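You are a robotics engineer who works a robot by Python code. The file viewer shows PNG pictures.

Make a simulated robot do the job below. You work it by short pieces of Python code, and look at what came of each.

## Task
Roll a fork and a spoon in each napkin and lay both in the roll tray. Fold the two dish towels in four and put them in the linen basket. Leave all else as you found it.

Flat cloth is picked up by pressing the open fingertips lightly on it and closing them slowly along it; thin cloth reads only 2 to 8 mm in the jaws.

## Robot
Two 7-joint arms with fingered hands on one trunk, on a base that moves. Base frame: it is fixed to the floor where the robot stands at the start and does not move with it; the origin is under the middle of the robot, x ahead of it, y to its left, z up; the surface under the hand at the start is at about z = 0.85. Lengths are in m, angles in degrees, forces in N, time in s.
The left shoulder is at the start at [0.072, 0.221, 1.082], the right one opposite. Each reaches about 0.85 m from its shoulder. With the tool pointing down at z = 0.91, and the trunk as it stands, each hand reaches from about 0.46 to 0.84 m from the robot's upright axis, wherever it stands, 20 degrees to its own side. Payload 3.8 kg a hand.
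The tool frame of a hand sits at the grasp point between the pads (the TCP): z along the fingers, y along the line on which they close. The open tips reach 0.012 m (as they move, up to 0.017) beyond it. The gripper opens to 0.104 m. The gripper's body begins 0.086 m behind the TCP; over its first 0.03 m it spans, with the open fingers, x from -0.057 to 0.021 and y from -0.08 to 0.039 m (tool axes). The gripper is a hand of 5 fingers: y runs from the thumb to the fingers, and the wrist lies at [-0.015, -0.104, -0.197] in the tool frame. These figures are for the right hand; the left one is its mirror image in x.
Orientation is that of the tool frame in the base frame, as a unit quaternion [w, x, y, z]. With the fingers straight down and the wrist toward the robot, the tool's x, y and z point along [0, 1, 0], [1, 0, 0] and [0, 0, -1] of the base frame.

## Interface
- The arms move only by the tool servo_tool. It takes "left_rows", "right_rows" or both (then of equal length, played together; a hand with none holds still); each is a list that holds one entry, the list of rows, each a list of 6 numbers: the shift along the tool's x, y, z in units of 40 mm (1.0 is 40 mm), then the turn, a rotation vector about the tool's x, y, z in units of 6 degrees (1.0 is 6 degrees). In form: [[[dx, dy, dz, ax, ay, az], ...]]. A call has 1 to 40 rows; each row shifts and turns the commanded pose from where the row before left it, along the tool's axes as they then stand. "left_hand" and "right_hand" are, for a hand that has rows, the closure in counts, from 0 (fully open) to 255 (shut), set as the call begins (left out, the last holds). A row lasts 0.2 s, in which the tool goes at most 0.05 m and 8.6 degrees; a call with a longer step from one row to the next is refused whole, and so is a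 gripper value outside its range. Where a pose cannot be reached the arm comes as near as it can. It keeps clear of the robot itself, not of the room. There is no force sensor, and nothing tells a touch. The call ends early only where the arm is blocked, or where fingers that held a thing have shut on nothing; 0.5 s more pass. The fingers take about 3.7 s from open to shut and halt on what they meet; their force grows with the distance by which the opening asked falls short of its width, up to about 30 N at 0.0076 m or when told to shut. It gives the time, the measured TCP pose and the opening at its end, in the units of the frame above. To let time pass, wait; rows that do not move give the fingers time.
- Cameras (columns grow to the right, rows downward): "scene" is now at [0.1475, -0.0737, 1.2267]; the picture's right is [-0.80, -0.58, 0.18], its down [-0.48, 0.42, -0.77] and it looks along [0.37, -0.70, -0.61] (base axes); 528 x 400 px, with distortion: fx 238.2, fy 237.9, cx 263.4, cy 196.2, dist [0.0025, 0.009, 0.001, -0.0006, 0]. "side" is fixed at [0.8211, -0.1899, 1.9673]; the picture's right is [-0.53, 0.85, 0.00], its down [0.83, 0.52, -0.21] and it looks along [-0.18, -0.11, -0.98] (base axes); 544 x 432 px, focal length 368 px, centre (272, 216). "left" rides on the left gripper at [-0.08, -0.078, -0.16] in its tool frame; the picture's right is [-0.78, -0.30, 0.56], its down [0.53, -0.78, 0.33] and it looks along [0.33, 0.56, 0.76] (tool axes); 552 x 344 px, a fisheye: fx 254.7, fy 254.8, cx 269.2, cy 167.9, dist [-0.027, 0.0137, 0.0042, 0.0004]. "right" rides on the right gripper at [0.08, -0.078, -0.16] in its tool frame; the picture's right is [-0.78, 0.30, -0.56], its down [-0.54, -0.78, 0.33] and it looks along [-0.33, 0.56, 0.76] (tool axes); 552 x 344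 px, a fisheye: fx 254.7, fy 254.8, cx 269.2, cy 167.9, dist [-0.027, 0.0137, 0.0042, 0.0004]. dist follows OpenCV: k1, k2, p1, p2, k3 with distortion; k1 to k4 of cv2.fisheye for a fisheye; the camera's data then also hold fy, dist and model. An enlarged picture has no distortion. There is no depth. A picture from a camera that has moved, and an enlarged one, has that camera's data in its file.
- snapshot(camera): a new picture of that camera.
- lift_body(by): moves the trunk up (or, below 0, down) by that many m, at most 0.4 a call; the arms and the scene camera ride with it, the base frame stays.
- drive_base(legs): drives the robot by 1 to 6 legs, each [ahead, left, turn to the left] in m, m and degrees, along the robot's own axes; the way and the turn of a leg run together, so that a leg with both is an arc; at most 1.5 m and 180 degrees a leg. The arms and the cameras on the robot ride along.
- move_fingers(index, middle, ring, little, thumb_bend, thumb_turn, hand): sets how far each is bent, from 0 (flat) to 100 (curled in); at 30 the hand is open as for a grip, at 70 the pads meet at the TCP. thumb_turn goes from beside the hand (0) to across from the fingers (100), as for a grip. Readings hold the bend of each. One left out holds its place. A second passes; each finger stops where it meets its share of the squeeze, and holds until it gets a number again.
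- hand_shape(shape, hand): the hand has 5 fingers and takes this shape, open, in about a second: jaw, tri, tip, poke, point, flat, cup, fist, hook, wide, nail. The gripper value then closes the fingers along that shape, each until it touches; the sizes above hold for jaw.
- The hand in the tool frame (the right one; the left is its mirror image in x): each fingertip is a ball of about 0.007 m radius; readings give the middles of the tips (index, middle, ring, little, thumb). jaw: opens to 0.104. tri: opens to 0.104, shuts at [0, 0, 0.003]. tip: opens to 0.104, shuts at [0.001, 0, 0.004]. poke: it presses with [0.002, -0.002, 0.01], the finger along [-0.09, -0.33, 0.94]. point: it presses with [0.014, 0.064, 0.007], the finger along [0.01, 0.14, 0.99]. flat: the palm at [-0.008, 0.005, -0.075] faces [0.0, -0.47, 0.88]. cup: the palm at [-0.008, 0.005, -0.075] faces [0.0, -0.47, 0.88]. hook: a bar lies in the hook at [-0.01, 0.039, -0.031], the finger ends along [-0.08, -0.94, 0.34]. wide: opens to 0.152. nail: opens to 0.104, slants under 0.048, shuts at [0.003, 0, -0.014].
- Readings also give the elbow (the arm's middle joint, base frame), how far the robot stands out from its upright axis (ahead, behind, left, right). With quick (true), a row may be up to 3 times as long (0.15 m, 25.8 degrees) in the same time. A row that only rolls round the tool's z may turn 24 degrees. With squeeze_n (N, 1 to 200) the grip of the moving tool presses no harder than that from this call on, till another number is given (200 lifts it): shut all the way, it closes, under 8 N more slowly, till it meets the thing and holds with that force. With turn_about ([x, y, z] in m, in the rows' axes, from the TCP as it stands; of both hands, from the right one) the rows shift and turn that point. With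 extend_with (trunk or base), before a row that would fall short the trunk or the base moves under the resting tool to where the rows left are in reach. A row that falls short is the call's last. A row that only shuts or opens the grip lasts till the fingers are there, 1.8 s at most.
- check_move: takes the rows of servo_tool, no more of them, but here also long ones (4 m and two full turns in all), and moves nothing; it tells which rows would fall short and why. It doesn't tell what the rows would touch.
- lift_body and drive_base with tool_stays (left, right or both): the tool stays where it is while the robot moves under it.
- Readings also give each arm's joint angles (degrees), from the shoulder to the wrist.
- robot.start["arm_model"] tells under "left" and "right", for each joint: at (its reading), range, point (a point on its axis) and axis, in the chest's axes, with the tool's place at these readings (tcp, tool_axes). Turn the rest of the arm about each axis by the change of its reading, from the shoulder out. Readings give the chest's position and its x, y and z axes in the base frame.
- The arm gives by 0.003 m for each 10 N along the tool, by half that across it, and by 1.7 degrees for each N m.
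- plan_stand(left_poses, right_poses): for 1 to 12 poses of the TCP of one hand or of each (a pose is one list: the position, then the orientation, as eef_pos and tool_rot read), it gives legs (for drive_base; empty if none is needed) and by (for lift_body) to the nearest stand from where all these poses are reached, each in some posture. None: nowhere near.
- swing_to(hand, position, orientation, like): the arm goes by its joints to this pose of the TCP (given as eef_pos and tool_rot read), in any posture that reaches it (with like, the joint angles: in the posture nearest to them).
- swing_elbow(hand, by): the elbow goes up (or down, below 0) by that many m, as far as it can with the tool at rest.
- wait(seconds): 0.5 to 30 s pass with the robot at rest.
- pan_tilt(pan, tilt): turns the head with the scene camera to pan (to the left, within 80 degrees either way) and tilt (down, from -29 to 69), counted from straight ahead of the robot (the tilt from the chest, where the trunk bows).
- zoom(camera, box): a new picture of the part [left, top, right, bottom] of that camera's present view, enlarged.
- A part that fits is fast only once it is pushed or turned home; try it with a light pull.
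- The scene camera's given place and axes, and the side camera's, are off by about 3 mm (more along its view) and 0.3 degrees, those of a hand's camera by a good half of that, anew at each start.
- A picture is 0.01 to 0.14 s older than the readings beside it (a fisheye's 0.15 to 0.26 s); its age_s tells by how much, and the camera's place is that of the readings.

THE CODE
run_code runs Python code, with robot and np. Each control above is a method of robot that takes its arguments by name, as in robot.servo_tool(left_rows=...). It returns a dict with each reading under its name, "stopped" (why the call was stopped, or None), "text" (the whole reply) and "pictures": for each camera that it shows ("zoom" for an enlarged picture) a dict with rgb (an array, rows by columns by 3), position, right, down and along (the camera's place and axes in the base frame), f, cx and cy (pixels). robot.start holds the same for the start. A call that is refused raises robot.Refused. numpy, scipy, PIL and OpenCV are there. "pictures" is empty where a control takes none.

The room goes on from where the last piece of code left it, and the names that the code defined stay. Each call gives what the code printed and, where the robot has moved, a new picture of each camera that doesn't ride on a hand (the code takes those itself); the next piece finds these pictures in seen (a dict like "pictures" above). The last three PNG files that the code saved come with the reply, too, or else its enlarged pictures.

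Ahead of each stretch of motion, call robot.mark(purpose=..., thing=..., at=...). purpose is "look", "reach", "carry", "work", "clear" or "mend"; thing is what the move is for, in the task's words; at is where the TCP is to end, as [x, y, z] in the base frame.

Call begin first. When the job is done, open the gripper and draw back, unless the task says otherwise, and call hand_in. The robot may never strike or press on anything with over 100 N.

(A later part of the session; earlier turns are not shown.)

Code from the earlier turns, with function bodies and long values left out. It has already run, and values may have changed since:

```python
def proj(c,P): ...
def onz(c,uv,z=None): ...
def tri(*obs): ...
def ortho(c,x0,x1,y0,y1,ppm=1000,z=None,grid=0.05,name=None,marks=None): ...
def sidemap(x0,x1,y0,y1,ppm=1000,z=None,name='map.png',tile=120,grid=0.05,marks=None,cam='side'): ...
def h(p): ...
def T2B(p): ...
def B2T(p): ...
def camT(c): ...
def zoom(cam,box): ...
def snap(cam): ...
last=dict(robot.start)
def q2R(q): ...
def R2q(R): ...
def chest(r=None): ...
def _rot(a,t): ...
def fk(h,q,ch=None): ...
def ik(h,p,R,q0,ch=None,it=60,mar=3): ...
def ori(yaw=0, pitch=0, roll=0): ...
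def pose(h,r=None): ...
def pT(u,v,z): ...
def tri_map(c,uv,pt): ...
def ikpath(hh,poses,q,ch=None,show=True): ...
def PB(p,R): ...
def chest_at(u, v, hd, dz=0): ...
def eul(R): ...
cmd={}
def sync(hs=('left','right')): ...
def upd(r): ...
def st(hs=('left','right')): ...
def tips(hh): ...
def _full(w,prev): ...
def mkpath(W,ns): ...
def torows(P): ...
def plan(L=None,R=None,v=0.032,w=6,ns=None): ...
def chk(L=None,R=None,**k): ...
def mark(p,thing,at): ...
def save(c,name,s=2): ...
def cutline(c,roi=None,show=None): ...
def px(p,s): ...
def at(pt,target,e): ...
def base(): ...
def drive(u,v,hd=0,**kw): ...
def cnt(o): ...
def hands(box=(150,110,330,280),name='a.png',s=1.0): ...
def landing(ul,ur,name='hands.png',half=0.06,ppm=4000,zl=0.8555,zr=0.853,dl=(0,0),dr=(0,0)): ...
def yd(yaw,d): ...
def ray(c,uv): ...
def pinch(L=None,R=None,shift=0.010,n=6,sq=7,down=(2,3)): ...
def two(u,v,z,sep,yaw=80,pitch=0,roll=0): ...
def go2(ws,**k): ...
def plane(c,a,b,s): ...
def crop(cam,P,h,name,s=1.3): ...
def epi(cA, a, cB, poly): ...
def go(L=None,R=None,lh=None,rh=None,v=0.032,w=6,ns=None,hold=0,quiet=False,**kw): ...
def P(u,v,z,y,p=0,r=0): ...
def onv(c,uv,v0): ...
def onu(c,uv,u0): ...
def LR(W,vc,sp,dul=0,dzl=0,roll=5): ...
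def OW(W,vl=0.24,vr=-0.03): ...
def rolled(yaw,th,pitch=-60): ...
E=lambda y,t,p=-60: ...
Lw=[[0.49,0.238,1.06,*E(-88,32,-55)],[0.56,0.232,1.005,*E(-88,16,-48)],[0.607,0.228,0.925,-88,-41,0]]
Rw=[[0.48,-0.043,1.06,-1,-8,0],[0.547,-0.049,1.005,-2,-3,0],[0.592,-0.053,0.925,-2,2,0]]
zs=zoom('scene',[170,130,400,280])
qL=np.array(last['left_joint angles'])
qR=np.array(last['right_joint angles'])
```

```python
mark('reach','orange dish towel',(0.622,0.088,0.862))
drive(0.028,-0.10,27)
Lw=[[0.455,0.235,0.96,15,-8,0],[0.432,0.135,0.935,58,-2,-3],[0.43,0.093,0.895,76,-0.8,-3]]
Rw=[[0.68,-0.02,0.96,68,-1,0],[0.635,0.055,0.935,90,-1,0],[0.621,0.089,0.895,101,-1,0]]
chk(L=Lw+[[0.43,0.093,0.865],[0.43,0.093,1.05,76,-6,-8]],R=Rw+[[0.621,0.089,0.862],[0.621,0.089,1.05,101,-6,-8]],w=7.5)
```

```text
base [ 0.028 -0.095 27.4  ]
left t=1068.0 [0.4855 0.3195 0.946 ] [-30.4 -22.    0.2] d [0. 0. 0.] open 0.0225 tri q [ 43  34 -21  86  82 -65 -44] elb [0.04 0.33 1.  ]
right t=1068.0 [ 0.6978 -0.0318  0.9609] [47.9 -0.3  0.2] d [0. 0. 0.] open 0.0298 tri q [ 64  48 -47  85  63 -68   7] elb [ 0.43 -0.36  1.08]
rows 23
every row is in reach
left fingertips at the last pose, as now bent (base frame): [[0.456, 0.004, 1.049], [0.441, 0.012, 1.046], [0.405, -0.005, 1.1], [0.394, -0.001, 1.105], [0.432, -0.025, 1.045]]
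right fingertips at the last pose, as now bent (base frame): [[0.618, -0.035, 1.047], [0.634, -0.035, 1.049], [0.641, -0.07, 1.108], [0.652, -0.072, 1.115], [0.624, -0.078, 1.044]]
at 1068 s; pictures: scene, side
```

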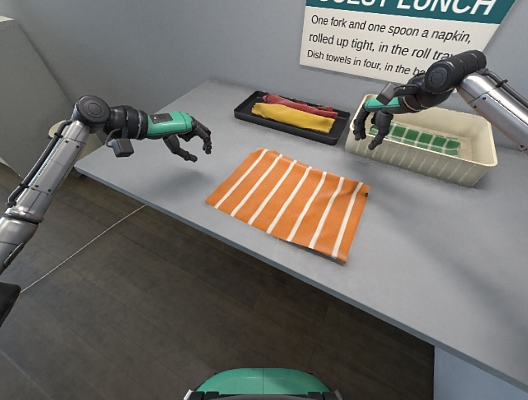

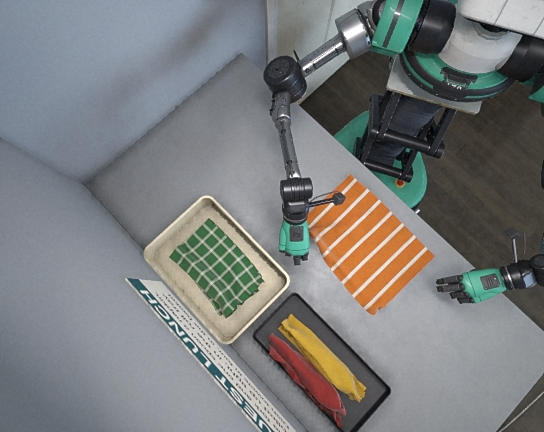

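```python
go(L=Lw,R=Rw,w=7.5,lh=cnt(0.04),rh=cnt(0.04))
landing(1,1,'a.png',zl=0.8585,zr=0.856)
cd=zoom('side',[270,150,450,320]);save(cd,'b.png',1.8)
```

```text
left t=1073.1 [0.4289 0.0938 0.8945] [76.2 -1.  -2.8] d [-1.1  0.8 -0.5] open 0.0395 tri q [  93    9 -102  100   58 -106  140] elb [0.21 0.27 1.16]
right t=1073.1 [0.6211 0.0904 0.8948] [101.   -0.8   0.2] d [ 0.1  1.4 -0.2] open 0.0401 tri q [ 67  26 -50  62  84 -74 -51] elb [ 0.43 -0.25  1.06]
at 1073 s; pictures: scene, side, a.png, b.png
```

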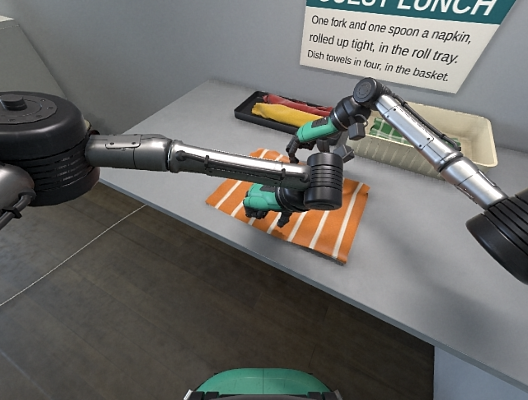

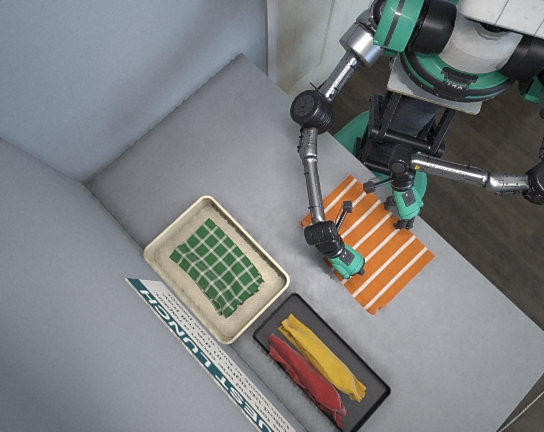

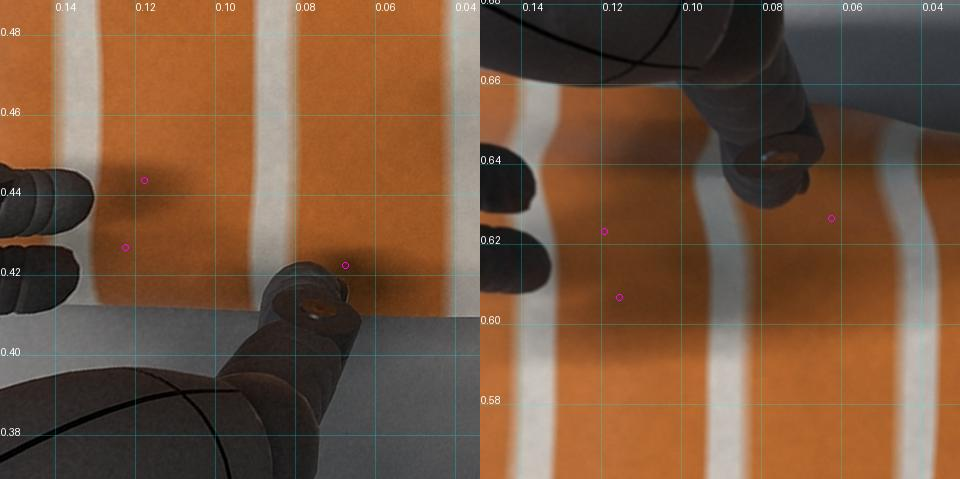

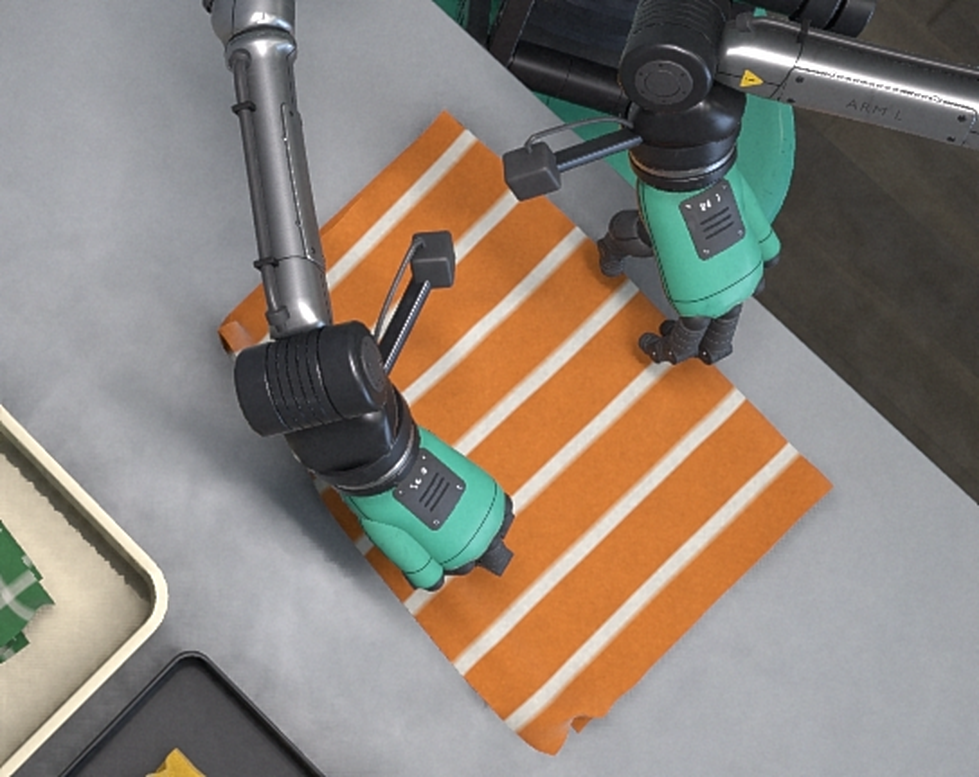

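```python
pinch(L=[0.4325,0.090,0.8645,76,-0.8,-2],R=[0.621,0.092,0.8625,101,-1.0,0],shift=0.0,n=6)
hands((170,130,350,290),'a.png')
zs=zoom('scene',[190,110,390,280]);save(zs,'b.png',2)
```

```text
left t=1074.6 [0.4322 0.0905 0.8669] [76.2 -0.8 -2.2] d [-0.3  0.5  2.4] open 0.0401 tri q [  91    7 -104   96   57 -104  140] elb [0.22 0.26 1.15]
right t=1074.6 [0.6202 0.0931 0.866 ] [100.9  -0.8   0. ] d [-0.8  1.1  3.5] open 0.0393 tri q [ 65  24 -50  59  83 -71 -54] elb [ 0.43 -0.25  1.05]
left t=1078.3 [0.433  0.0903 0.8678] [76.3 -0.8 -2.2] d [0.5 0.3 3.3] open 0.0 tri q [  91    7 -104   96   57 -104  140] elb [0.22 0.26 1.15]
right t=1078.3 [0.6197 0.0936 0.8667] [101.  -1.   0.] d [-1.3  1.6  4.2] open 0.0 tri q [ 65  24 -50  59  83 -71 -54] elb [ 0.43 -0.25  1.05]
at 1078 s; pictures: scene, side, a.png, b.png
```

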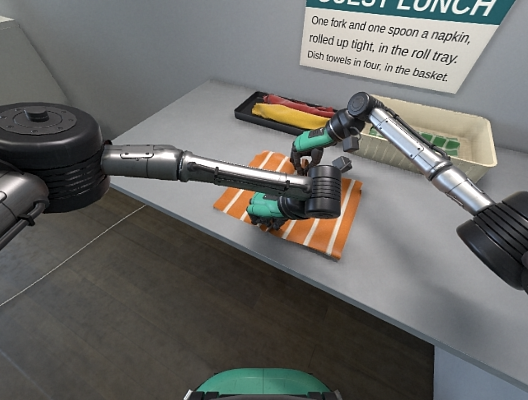

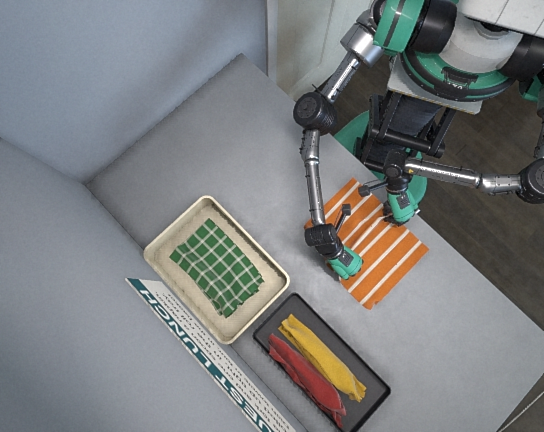

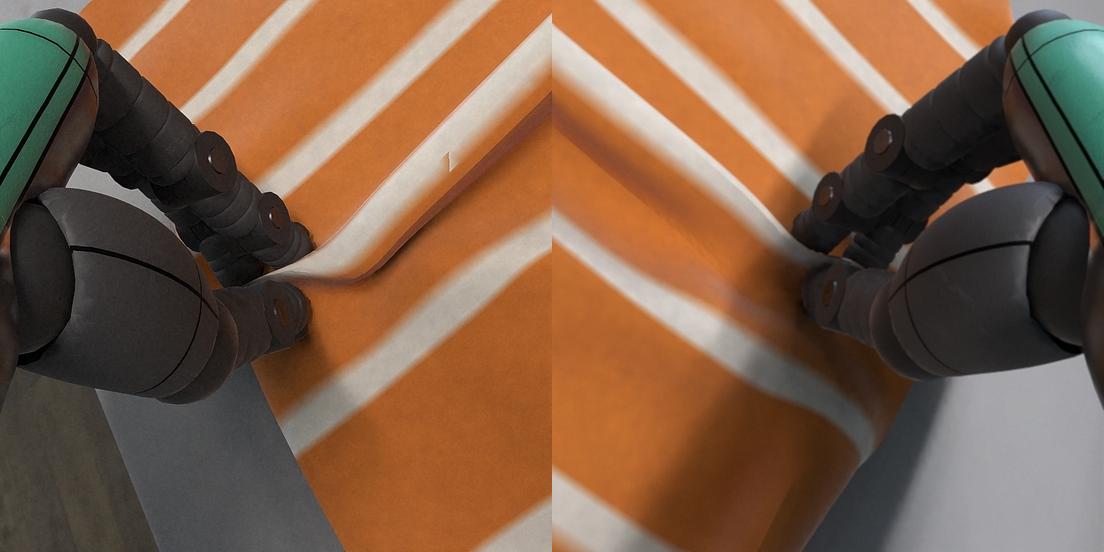

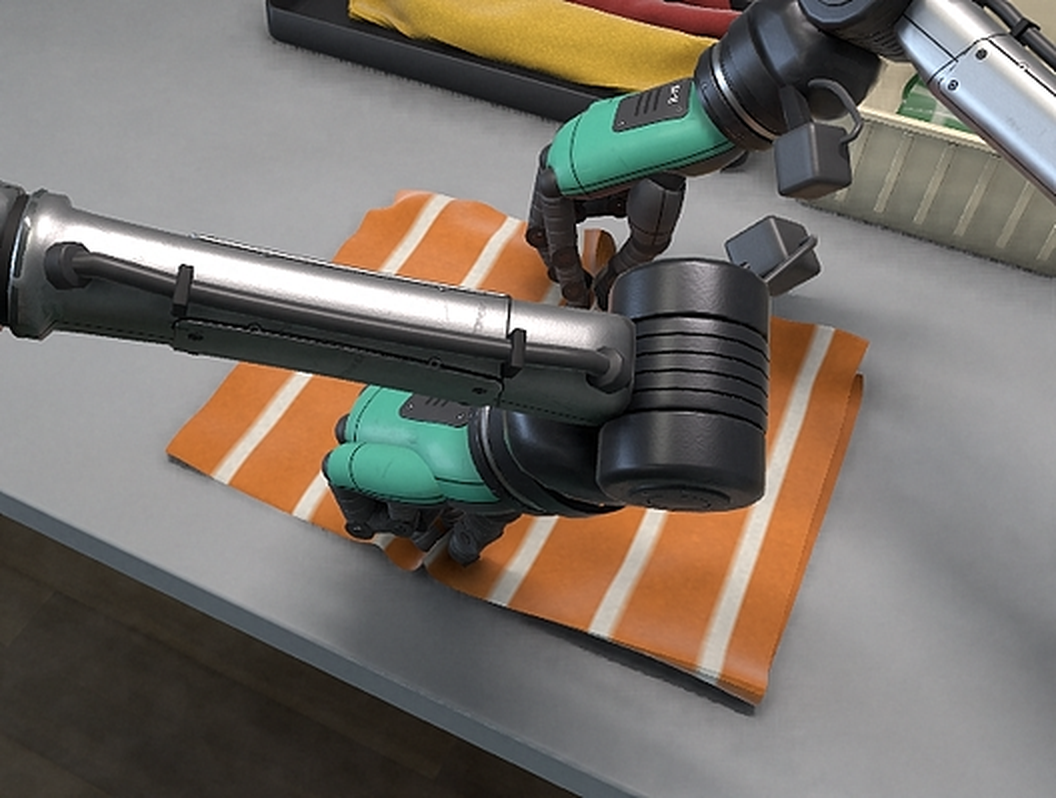

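```python
mark('work','orange dish towel',(0.621,0.092,1.06))
go(L=[[0.4325,0.090,0.885],[0.4335,0.090,1.05,76,-4,-6]],R=[[0.621,0.092,0.883],[0.621,0.092,1.048,101,-4,-3]],lh=255,rh=255,squeeze_n=20,ns=[2,6],hold=2)
zs=zoom('scene',[160,40,400,260]);save(zs,'a.png',2)
hands((100,110,420,344),'b.png')
cd=zoom('side',[290,170,450,320]);save(cd,'c.png',1.8)
```

```text
left t=1080.6 [0.4332 0.0909 1.0497] [76.2 -3.8 -5.9] d [-0.3  0.9 -0.3] open 0.0 tri q [ 122    8 -103  103   83 -104  139] elb [0.19 0.25 1.3 ]
right t=1080.6 [0.6209 0.0936 1.0477] [101.   -3.7  -2.7] d [-0.1  1.6 -0.3] open 0.0 tri q [ 79  28 -48  68  87 -82 -43] elb [ 0.45 -0.26  1.12]
at 1083 s; pictures: scene, side, a.png, b.png, c.png
```

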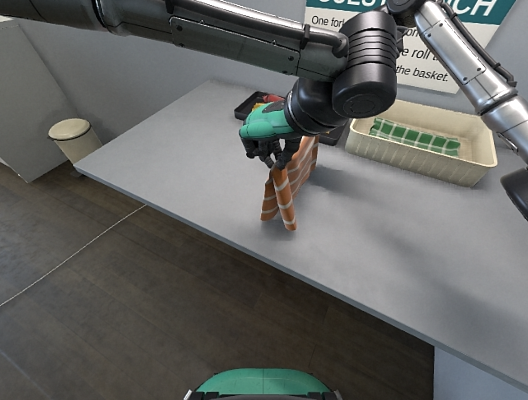

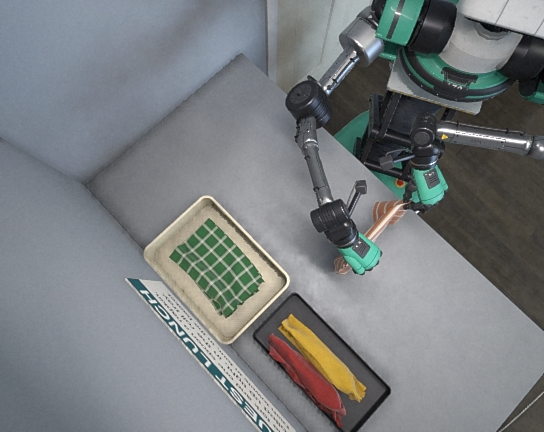

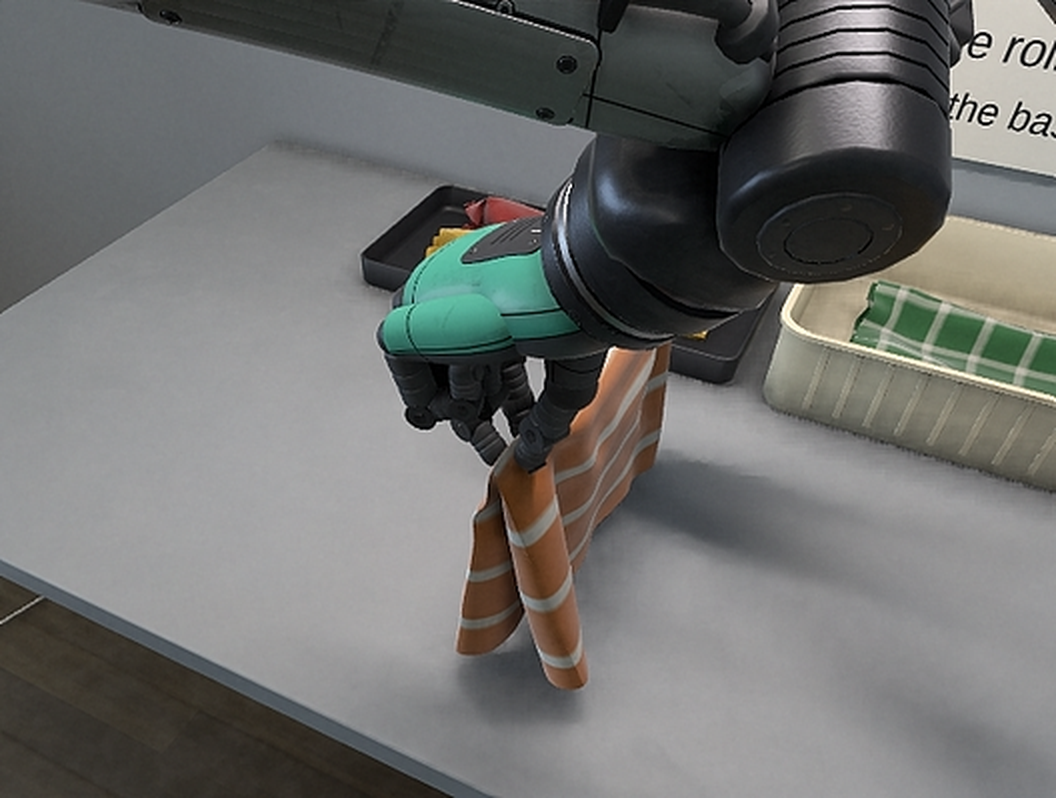

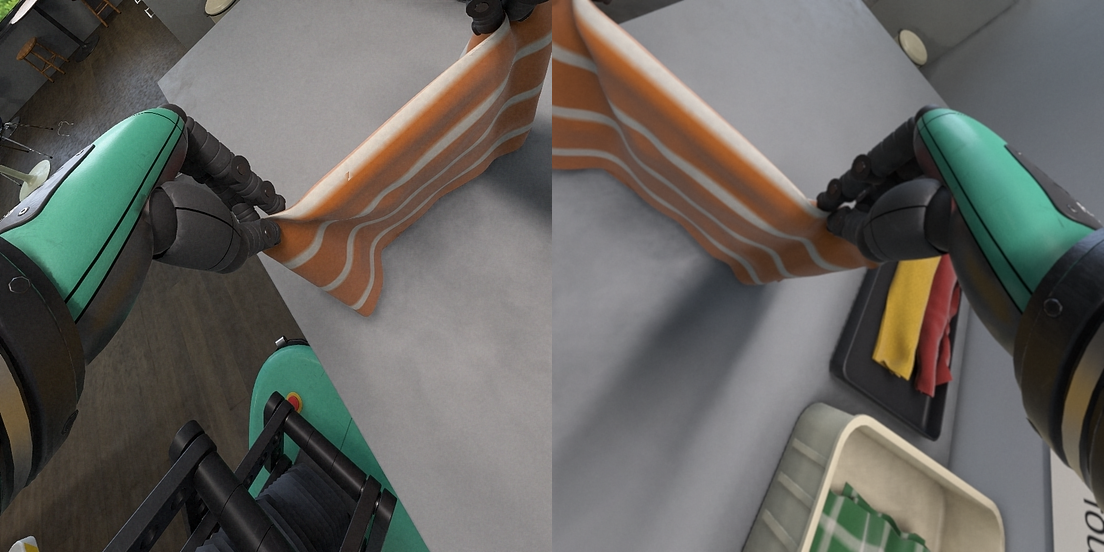

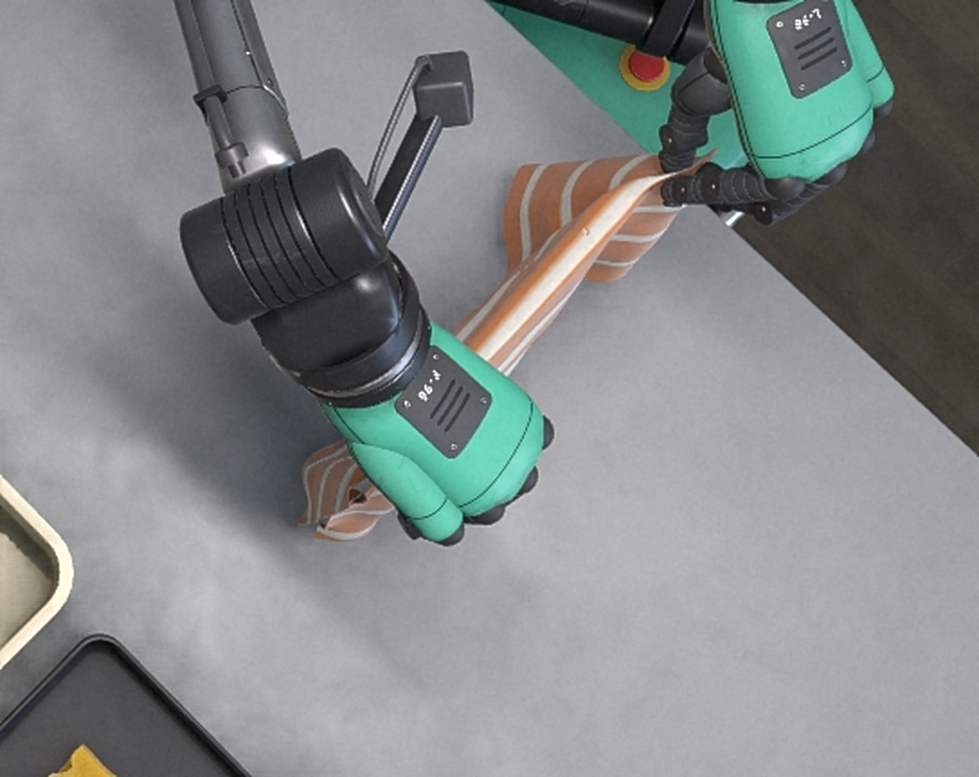

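```python
st()
print(cmd)
print(base())
import inspect
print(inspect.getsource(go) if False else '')
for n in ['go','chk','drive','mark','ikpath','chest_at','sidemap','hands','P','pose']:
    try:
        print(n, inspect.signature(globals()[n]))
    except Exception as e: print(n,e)
c=snap('scene'); save(c,'scene.png',2)
c=snap('side'); save(c,'side.png',2)
```

```text
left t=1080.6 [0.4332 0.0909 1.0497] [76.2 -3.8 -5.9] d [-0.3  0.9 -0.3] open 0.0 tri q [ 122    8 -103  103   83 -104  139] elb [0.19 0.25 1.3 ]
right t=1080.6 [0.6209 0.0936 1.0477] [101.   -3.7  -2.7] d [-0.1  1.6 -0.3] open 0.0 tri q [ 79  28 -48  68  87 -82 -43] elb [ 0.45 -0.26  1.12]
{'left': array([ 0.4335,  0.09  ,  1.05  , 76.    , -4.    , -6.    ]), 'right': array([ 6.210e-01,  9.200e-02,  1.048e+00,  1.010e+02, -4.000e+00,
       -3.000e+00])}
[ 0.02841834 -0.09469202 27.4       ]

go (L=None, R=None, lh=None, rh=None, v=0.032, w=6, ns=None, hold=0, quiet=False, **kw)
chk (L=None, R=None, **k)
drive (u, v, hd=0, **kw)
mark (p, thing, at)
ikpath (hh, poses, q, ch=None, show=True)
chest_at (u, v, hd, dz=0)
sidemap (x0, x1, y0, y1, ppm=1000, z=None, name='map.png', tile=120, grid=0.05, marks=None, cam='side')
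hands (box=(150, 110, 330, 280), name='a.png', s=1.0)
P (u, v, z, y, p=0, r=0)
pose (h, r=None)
at 1083 s; pictures: scene.png, side.png
```

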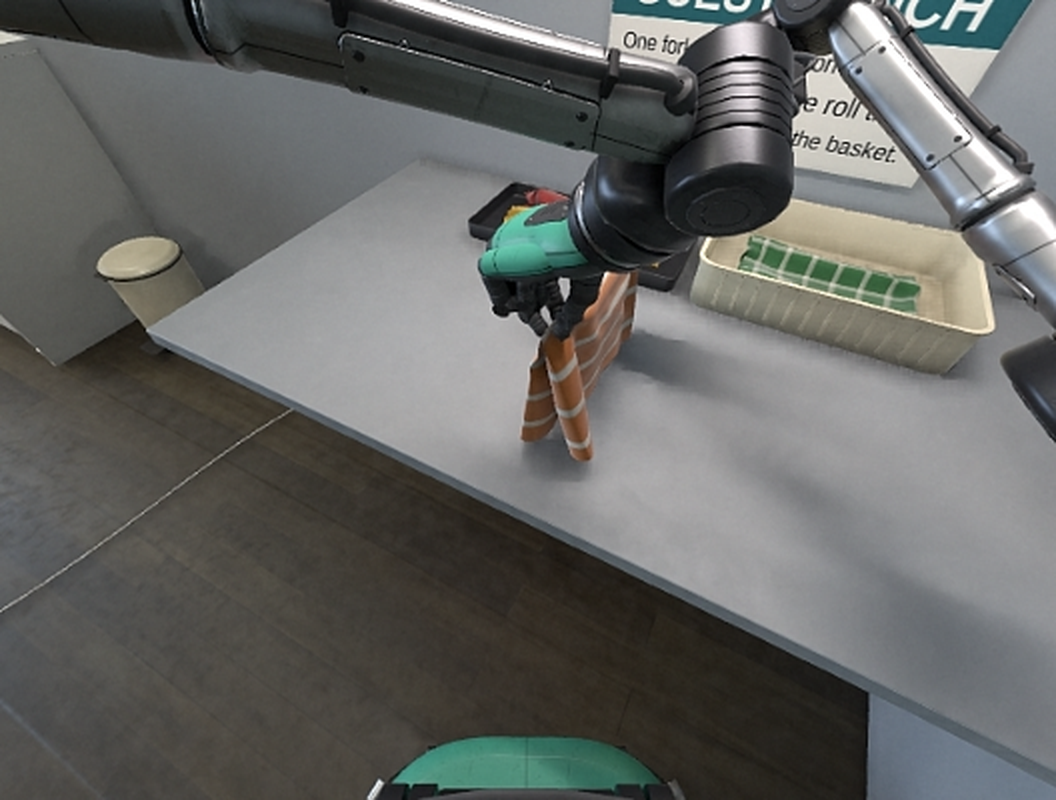

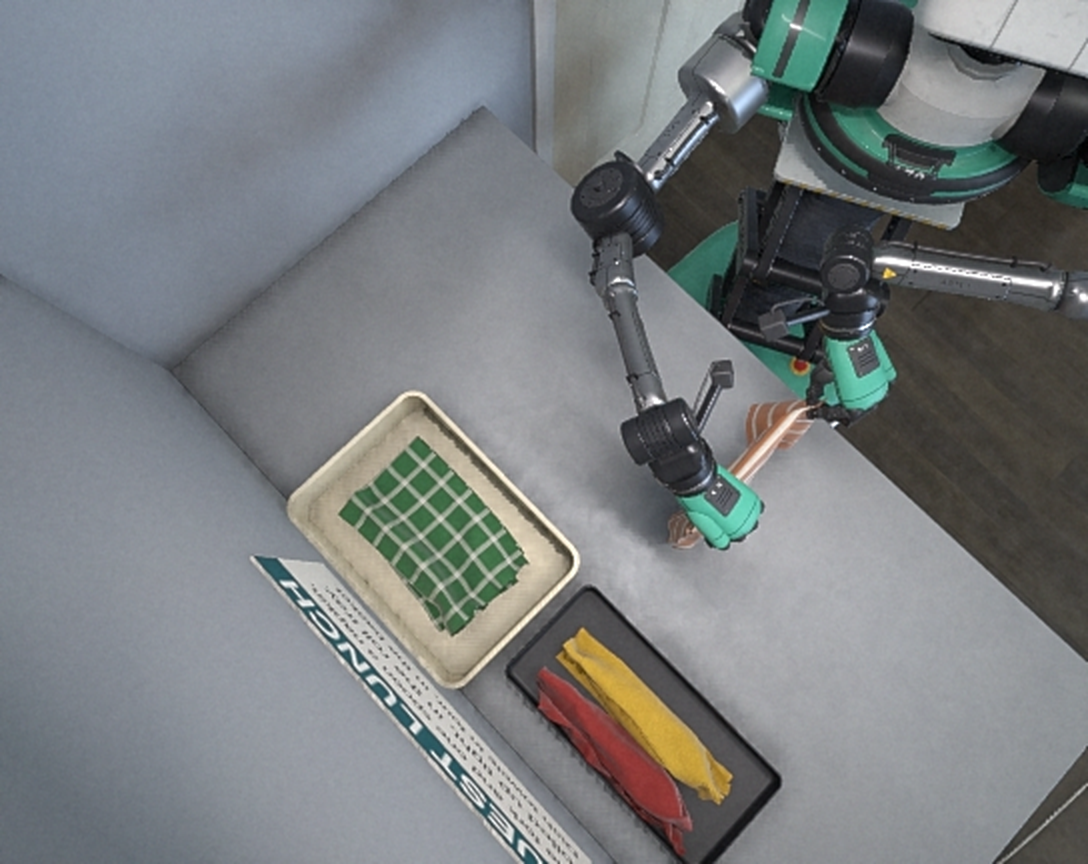

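```python
def pair(c,a,z,dl,dr,pl,pr,rl,rr,sep=0.188):
    d=np.array([np.cos(np.radians(a)),np.sin(np.radians(a))])*sep/2
    return [c[0]+d[0],c[1]+d[1],z,a-90+dl,pl,rl],[c[0]-d[0],c[1]-d[1],z,a-90+dr,pr,rr]
Ls=[];Rs=[]
for s in [0.25,0.5,0.75,1.0]:
    c=np.array([0.527,0.091])*(1-s)+np.array([0.575,0.154])*s
    a=180.6+(117.4-180.6)*s
    l,r=pair(c,a,1.05+0.045*min(1,s*1.5),-14.6+1.6*s,10.4+2.6*s,-4-6*s,-4-6*s,-6*(1-s),-3*(1-s))
    Ls.append(l);Rs.append(r)
print(np.round(Ls,3));print(np.round(Rs,3))
print(chk(L=Ls,R=Rs))
print(ikpath('left',[P(*l) for l in Ls],np.array(last['left_joint angles'])))
print(ikpath('right',[P(*l) for l in Rs],np.array(last['right_joint angles'])))
```

```text
[[  0.448   0.131   1.067  60.6    -5.5    -4.5  ]
 [  0.47    0.171   1.084  45.2    -7.     -3.   ]
 [  0.499   0.207   1.095  29.8    -8.5    -1.5  ]
 [  0.532   0.237   1.095  14.4   -10.     -0.   ]]
[[ 6.300e-01  8.200e-02  1.067e+00  8.585e+01 -5.500e+00 -2.250e+00]
 [ 6.320e-01  7.400e-02  1.084e+00  7.070e+01 -7.000e+00 -1.500e+00]
 [ 6.270e-01  7.000e-02  1.095e+00  5.555e+01 -8.500e+00 -7.500e-01]
 [ 6.180e-01  7.100e-02  1.095e+00  4.040e+01 -1.000e+01 -0.000e+00]]
rows 12
every row is in reach
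left fingertips at the last pose, as now bent (base frame): [[0.574, 0.096, 1.091], [0.576, 0.117, 1.092], [0.557, 0.133, 1.159], [0.555, 0.145, 1.163], [0.561, 0.107, 1.089]]
right fingertips at the last pose, as now bent (base frame): [[0.615, -0.061, 1.091], [0.625, -0.082, 1.092], [0.616, -0.103, 1.158], [0.619, -0.114, 1.164], [0.614, -0.075, 1.091]]
None
[0.448 0.131 1.067] err 0.0002 worst 0.0002 [ 125.   18. -104.  108.   75.  -95.  121.] elbow [0.16 0.29 1.31]
[0.47  0.171 1.084] err 0.0000 worst 0.0000 [ 125.   27. -105.  109.   70.  -84.  101.] elbow [0.13 0.33 1.31]
[0.499 0.207 1.095] err 0.0000 worst 0.0000 [ 124.   33. -106.  105.   68.  -71.   80.] elbow [0.11 0.35 1.29]
[0.532 0.237 1.095] err 0.0000 worst 0.0000 [ 121.   36. -105.   98.   71.  -57.   58.] elbow [0.1  0.36 1.28]
[(array([ 124.55533588,   17.95505462, -104.40857825,  107.93218446,
         75.28232283,  -95.07930492,  120.83364858]), np.float64(0.00019153096191389907)), (array([ 125.44253636,   26.83017188, -105.48895645,  108.76844712,
         69.90763051,  -83.84021269,  101.13518512]), np.float64(2.8376229375824125e-06)), (array([ 124.26330404,   33.34948819, -105.84908741,  105.28980282,
         67.94758484,  -70.64740276,   80.40776851]), np.float64(5.519773215746655e-06)), (array([ 120.7661053 ,   36.49581383, -105.40173742,   97.66943886,
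         71.17731388,  -56.64840978,   57.59769574]), np.float64(1.2064929847749613e-05))]
[0.63  0.082 1.067] err 0.0002 worst 0.0002 [ 78.  33. -47.  77.  82. -77. -25.] elbow [ 0.45 -0.28  1.12]
[0.632 0.074 1.084] err 0.0002 worst 0.0002 [ 77.  37. -47.  86.  73. -75.  -5.] elbow [ 0.45 -0.3   1.12]
[0.627 0.07  1.095] err 0.0002 worst 0.0002 [ 77.  40. -49.  94.  62. -76.  15.] elbow [ 0.45 -0.32  1.12]
[0.618 0.071 1.095] err 0.0000 worst 0.0000 [ 77.  39. -51. 101.  50. -81.  36.] elbow [ 0.45 -0.31  1.12]
[(array([ 77.65742012,  33.44770196, -46.87411085,  77.26238321,
        81.54727591, -77.14950381, -24.97734501]), np.float64(0.00017854013821969088)), (array([ 77.28681858,  37.4448641 , -47.32655518,  86.08112003,
        73.20463097, -74.56177507,  -5.29886231]), np.float64(0.00018806842615391684)), (array([ 77.39201683,  39.67739277, -48.62599748,  94.2234247 ,
        62.49360766, -75.58382617,  15.45547367]), np.float64(0.00019546383783438758)), (array([ 77.45712574,  39.33046421, -51.04816174, 100.83345253,
        50.33811647, -80.73556828,  35.74351498]), np.float64(1.7754994367324534e-06))]
at 1083 s; pictures: scene, side
```

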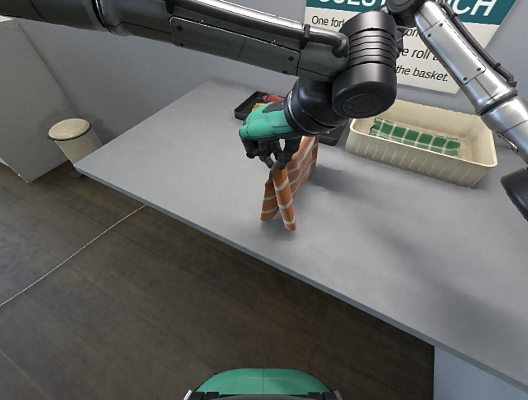

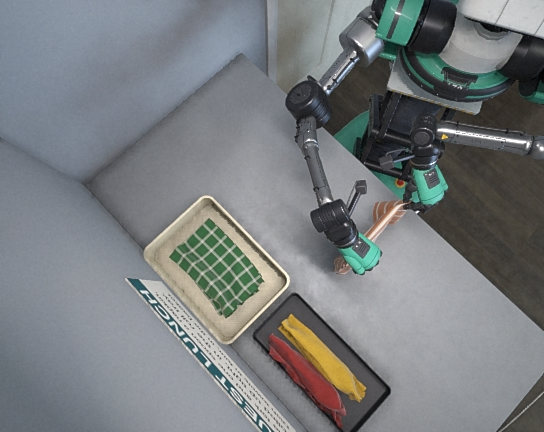

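```python
mark('carry','orange dish towel',[0.95,-0.147,0.905])
go(L=Ls,R=Rs,v=0.022,w=5)
st()
c=snap('scene'); save(c,'scene.png',2)
```

```text
left t=1085.5 [0.532  0.2384 1.0946] [ 14.5 -10.1   0.1] d [ 0.3  0.9 -0.4] open 0.0 tri q [ 121   36 -105   98   71  -57   57] elb [0.1  0.36 1.28]
right t=1085.5 [0.6184 0.0722 1.0949] [ 40.5 -10.1  -0.4] d [ 0.1  1.6 -0.1] open 0.0 tri q [ 77  38 -50 101  49 -82  35] elb [ 0.45 -0.31  1.12]
left t=1085.5 [0.532  0.2384 1.0946] [ 14.5 -10.1   0.1] d [ 0.3  0.9 -0.4] open 0.0 tri q [ 121   36 -105   98   71  -57   57] elb [0.1  0.36 1.28]
right t=1085.5 [0.6184 0.0722 1.0949] [ 40.5 -10.1  -0.4] d [ 0.1  1.6 -0.1] open 0.0 tri q [ 77  38 -50 101  49 -82  35] elb [ 0.45 -0.31  1.12]
at 1086 s; pictures: scene, side, scene.png
```

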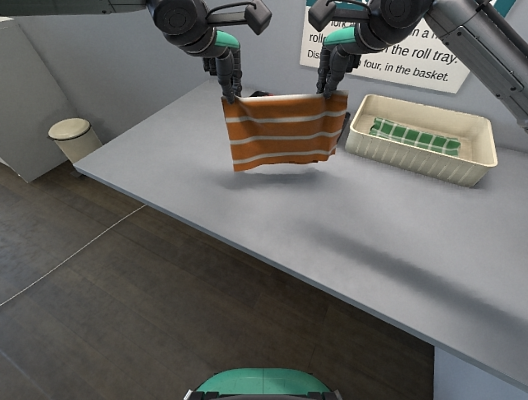

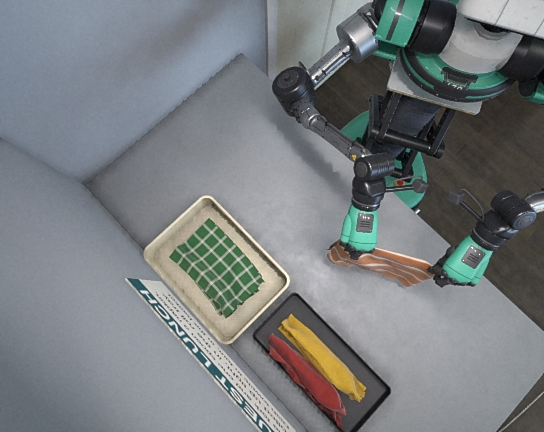

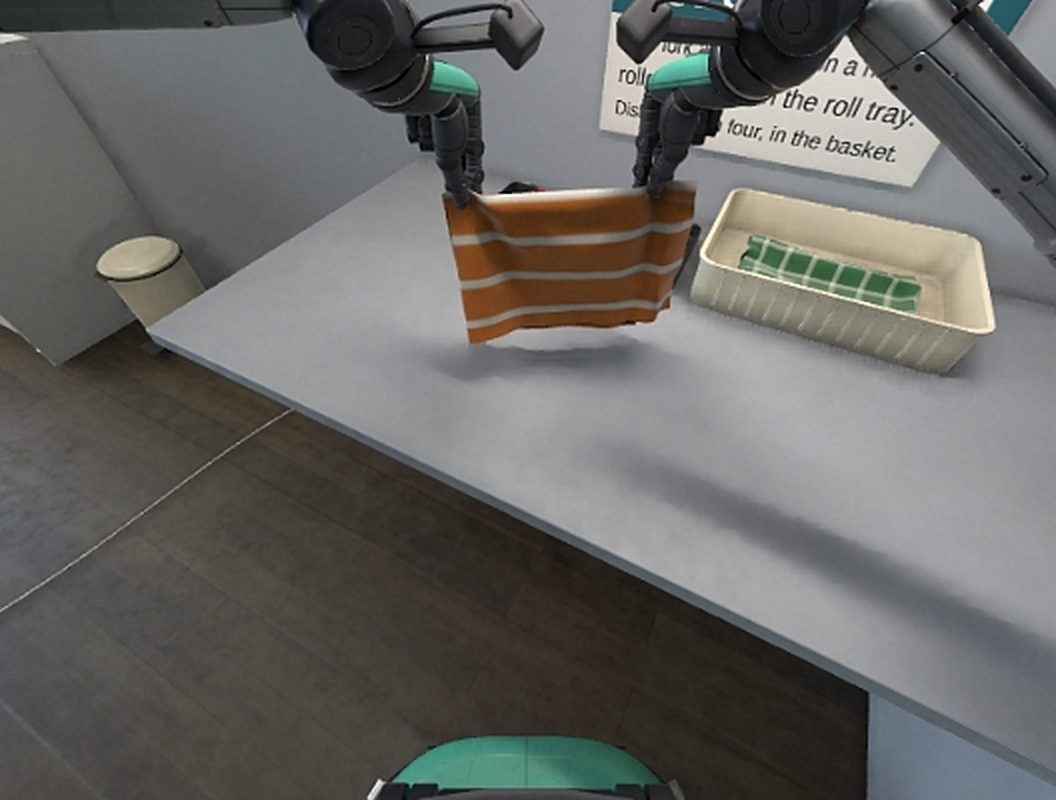

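```python
sidemap(0.70,1.08,-0.40,0.10,ppm=1800,z=0.875,name='map.png')
z=zoom('scene',(200,60,380,200)); save(z,'z.png',2)
for dz in [0,-0.03,-0.06,-0.09]:
    ch=chest_at(0.158,-0.135,0,dz)
    print('dz',dz)
    path=[(0.775,1.08,-12),(0.848,1.03,-16),(0.91,0.96,-19),(0.965,0.905,-20)]
    ikpath('left',[P(u,-0.053,z,-13,p) for u,z,p in path],np.array(last['left_joint angles']),ch)
    ikpath('right',[P(u,-0.241,z,13,p) for u,z,p in path],np.array(last['right_joint angles']),ch)
```

```text
dz 0
[ 0.775 -0.053  1.08 ] err 0.0000 worst 0.0000 [ 119.   39. -106.   97.   68.  -53.   57.] elbow [0.43 0.25 1.27]
[ 0.848 -0.053  1.03 ] err 0.0000 worst 0.0000 [ 110.   31. -108.   81.   62.  -42.   56.] elbow [0.46 0.21 1.23]
[ 0.91  -0.053  0.96 ] err 0.0001 worst 0.0001 [ 100.   21. -110.   60.   60.  -29.   53.] elbow [0.48 0.16 1.19]
[ 0.965 -0.053  0.905] err 0.0046 worst 0.0046 [ 85.  -2. -95.  11.  92. -21.   1.] elbow [0.48 0.04 1.12]
[ 0.775 -0.241  1.08 ] err 0.0000 worst 0.0000 [ 76.  36. -52.  98.  46. -78.  36.] elbow [ 0.44 -0.51  1.11]
[ 0.848 -0.241  1.03 ] err 0.0000 worst 0.0000 [ 74.  30. -55.  82.  40. -63.  31.] elbow [ 0.45 -0.48  1.09]
[ 0.91  -0.241  0.96 ] err 0.0000 worst 0.0000 [ 72.  21. -57.  61.  38. -46.  25.] elbow [ 0.46 -0.44  1.08]
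[ 0.965 -0.241  0.905] err 0.0012 worst 0.0012 [ 81.  -1. -52.  11.  56. -25.  -7.] elbow [ 0.48 -0.33  1.12]
dz -0.03
[ 0.775 -0.053  1.08 ] err 0.0000 worst 0.0000 [ 121.   38. -105.   95.   72.  -55.   54.] elbow [0.43 0.24 1.25]
[ 0.848 -0.053  1.03 ] err 0.0000 worst 0.0000 [ 113.   31. -107.   80.   66.  -44.   52.] elbow [0.45 0.21 1.21]
[ 0.91  -0.053  0.96 ] err 0.0000 worst 0.0000 [ 102.   22. -108.   61.   63.  -32.   49.] elbow [0.48 0.17 1.17]
[ 0.965 -0.053  0.905] err 0.0002 worst 0.0002 [ 88.  -0. -96.  15.  89. -24.   6.] elbow [0.49 0.06 1.11]
[ 0.775 -0.241  1.08 ] err 0.0000 worst 0.0000 [ 79.  35. -51.  97.  48. -81.  35.] elbow [ 0.45 -0.5   1.09]
[ 0.848 -0.241  1.03 ] err 0.0000 worst 0.0000 [ 77.  29. -54.  82.  42. -66.  30.] elbow [ 0.46 -0.48  1.08]
[ 0.91  -0.241  0.96 ] err 0.0000 worst 0.0000 [ 74.  22. -56.  63.  39. -49.  25.] elbow [ 0.47 -0.44  1.06]
[ 0.965 -0.241  0.905] err 0.0001 worst 0.0001 [ 80.   5. -55.  24.  50. -31.   4.] elbow [ 0.48 -0.36  1.08]
dz -0.06
[ 0.775 -0.053  1.08 ] err 0.0001 worst 0.0001 [ 123.   38. -103.   93.   75.  -57.   51.] elbow [0.42 0.24 1.23]
[ 0.848 -0.053  1.03 ] err 0.0000 worst 0.0000 [ 115.   31. -105.   79.   70.  -46.   49.] elbow [0.45 0.21 1.2 ]
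[ 0.91  -0.053  0.96 ] err 0.0000 worst 0.0000 [ 105.   22. -107.   61.   67.  -34.   46.] elbow [0.48 0.17 1.15]
[ 0.965 -0.053  0.905] err 0.0001 worst 0.0002 [ 92.   4. -99.  24.  85. -26.  15.] elbow [0.49 0.08 1.09]
[ 0.775 -0.241  1.08 ] err 0.0001 worst 0.0001 [ 83.  33. -50.  95.  49. -83.  34.] elbow [ 0.45 -0.5   1.08]
[ 0.848 -0.241  1.03 ] err 0.0000 worst 0.0000 [ 80.  28. -53.  81.  44. -68.  29.] elbow [ 0.46 -0.47  1.06]
[ 0.91  -0.241  0.96 ] err 0.0000 worst 0.0000 [ 77.  22. -55.  63.  41. -52.  24.] elbow [ 0.47 -0.44  1.04]
[ 0.965 -0.241  0.905] err 0.0001 worst 0.0002 [ 81.   7. -55.  29.  48. -35.   7.] elbow [ 0.49 -0.37  1.06]
dz -0.09
[ 0.775 -0.053  1.08 ] err 0.0002 worst 0.0002 [ 125.   37. -101.   91.   79.  -60.   48.] elbow [0.42 0.24 1.2 ]
[ 0.848 -0.053  1.03 ] err 0.0000 worst 0.0000 [ 117.   30. -104.   78.   73.  -48.   45.] elbow [0.45 0.21 1.18]
[ 0.91  -0.053  0.96 ] err 0.0000 worst 0.0000 [ 107.   22. -105.   61.   70.  -36.   42.] elbow [0.47 0.17 1.13]
[ 0.965 -0.053  0.905] err 0.0001 worst 0.0002 [ 95.   6. -99.  28.  84. -29.  17.] elbow [0.49 0.09 1.08]
[ 0.775 -0.241  1.08 ] err 0.0002 worst 0.0002 [ 86.  32. -49.  92.  51. -86.  33.] elbow [ 0.46 -0.49  1.06]
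[ 0.848 -0.241  1.03 ] err 0.0000 worst 0.0000 [ 83.  27. -52.  79.  45. -71.  28.] elbow [ 0.47 -0.47  1.05]
[ 0.91  -0.241  0.96 ] err 0.0000 worst 0.0000 [ 80.  21. -54.  63.  42. -55.  23.] elbow [ 0.47 -0.44  1.03]
[ 0.965 -0.241  0.905] err 0.0001 worst 0.0001 [ 83.   8. -54.  32.  47. -39.   8.] elbow [ 0.49 -0.37  1.04]
at 1086 s; pictures: map.png, z.png
```

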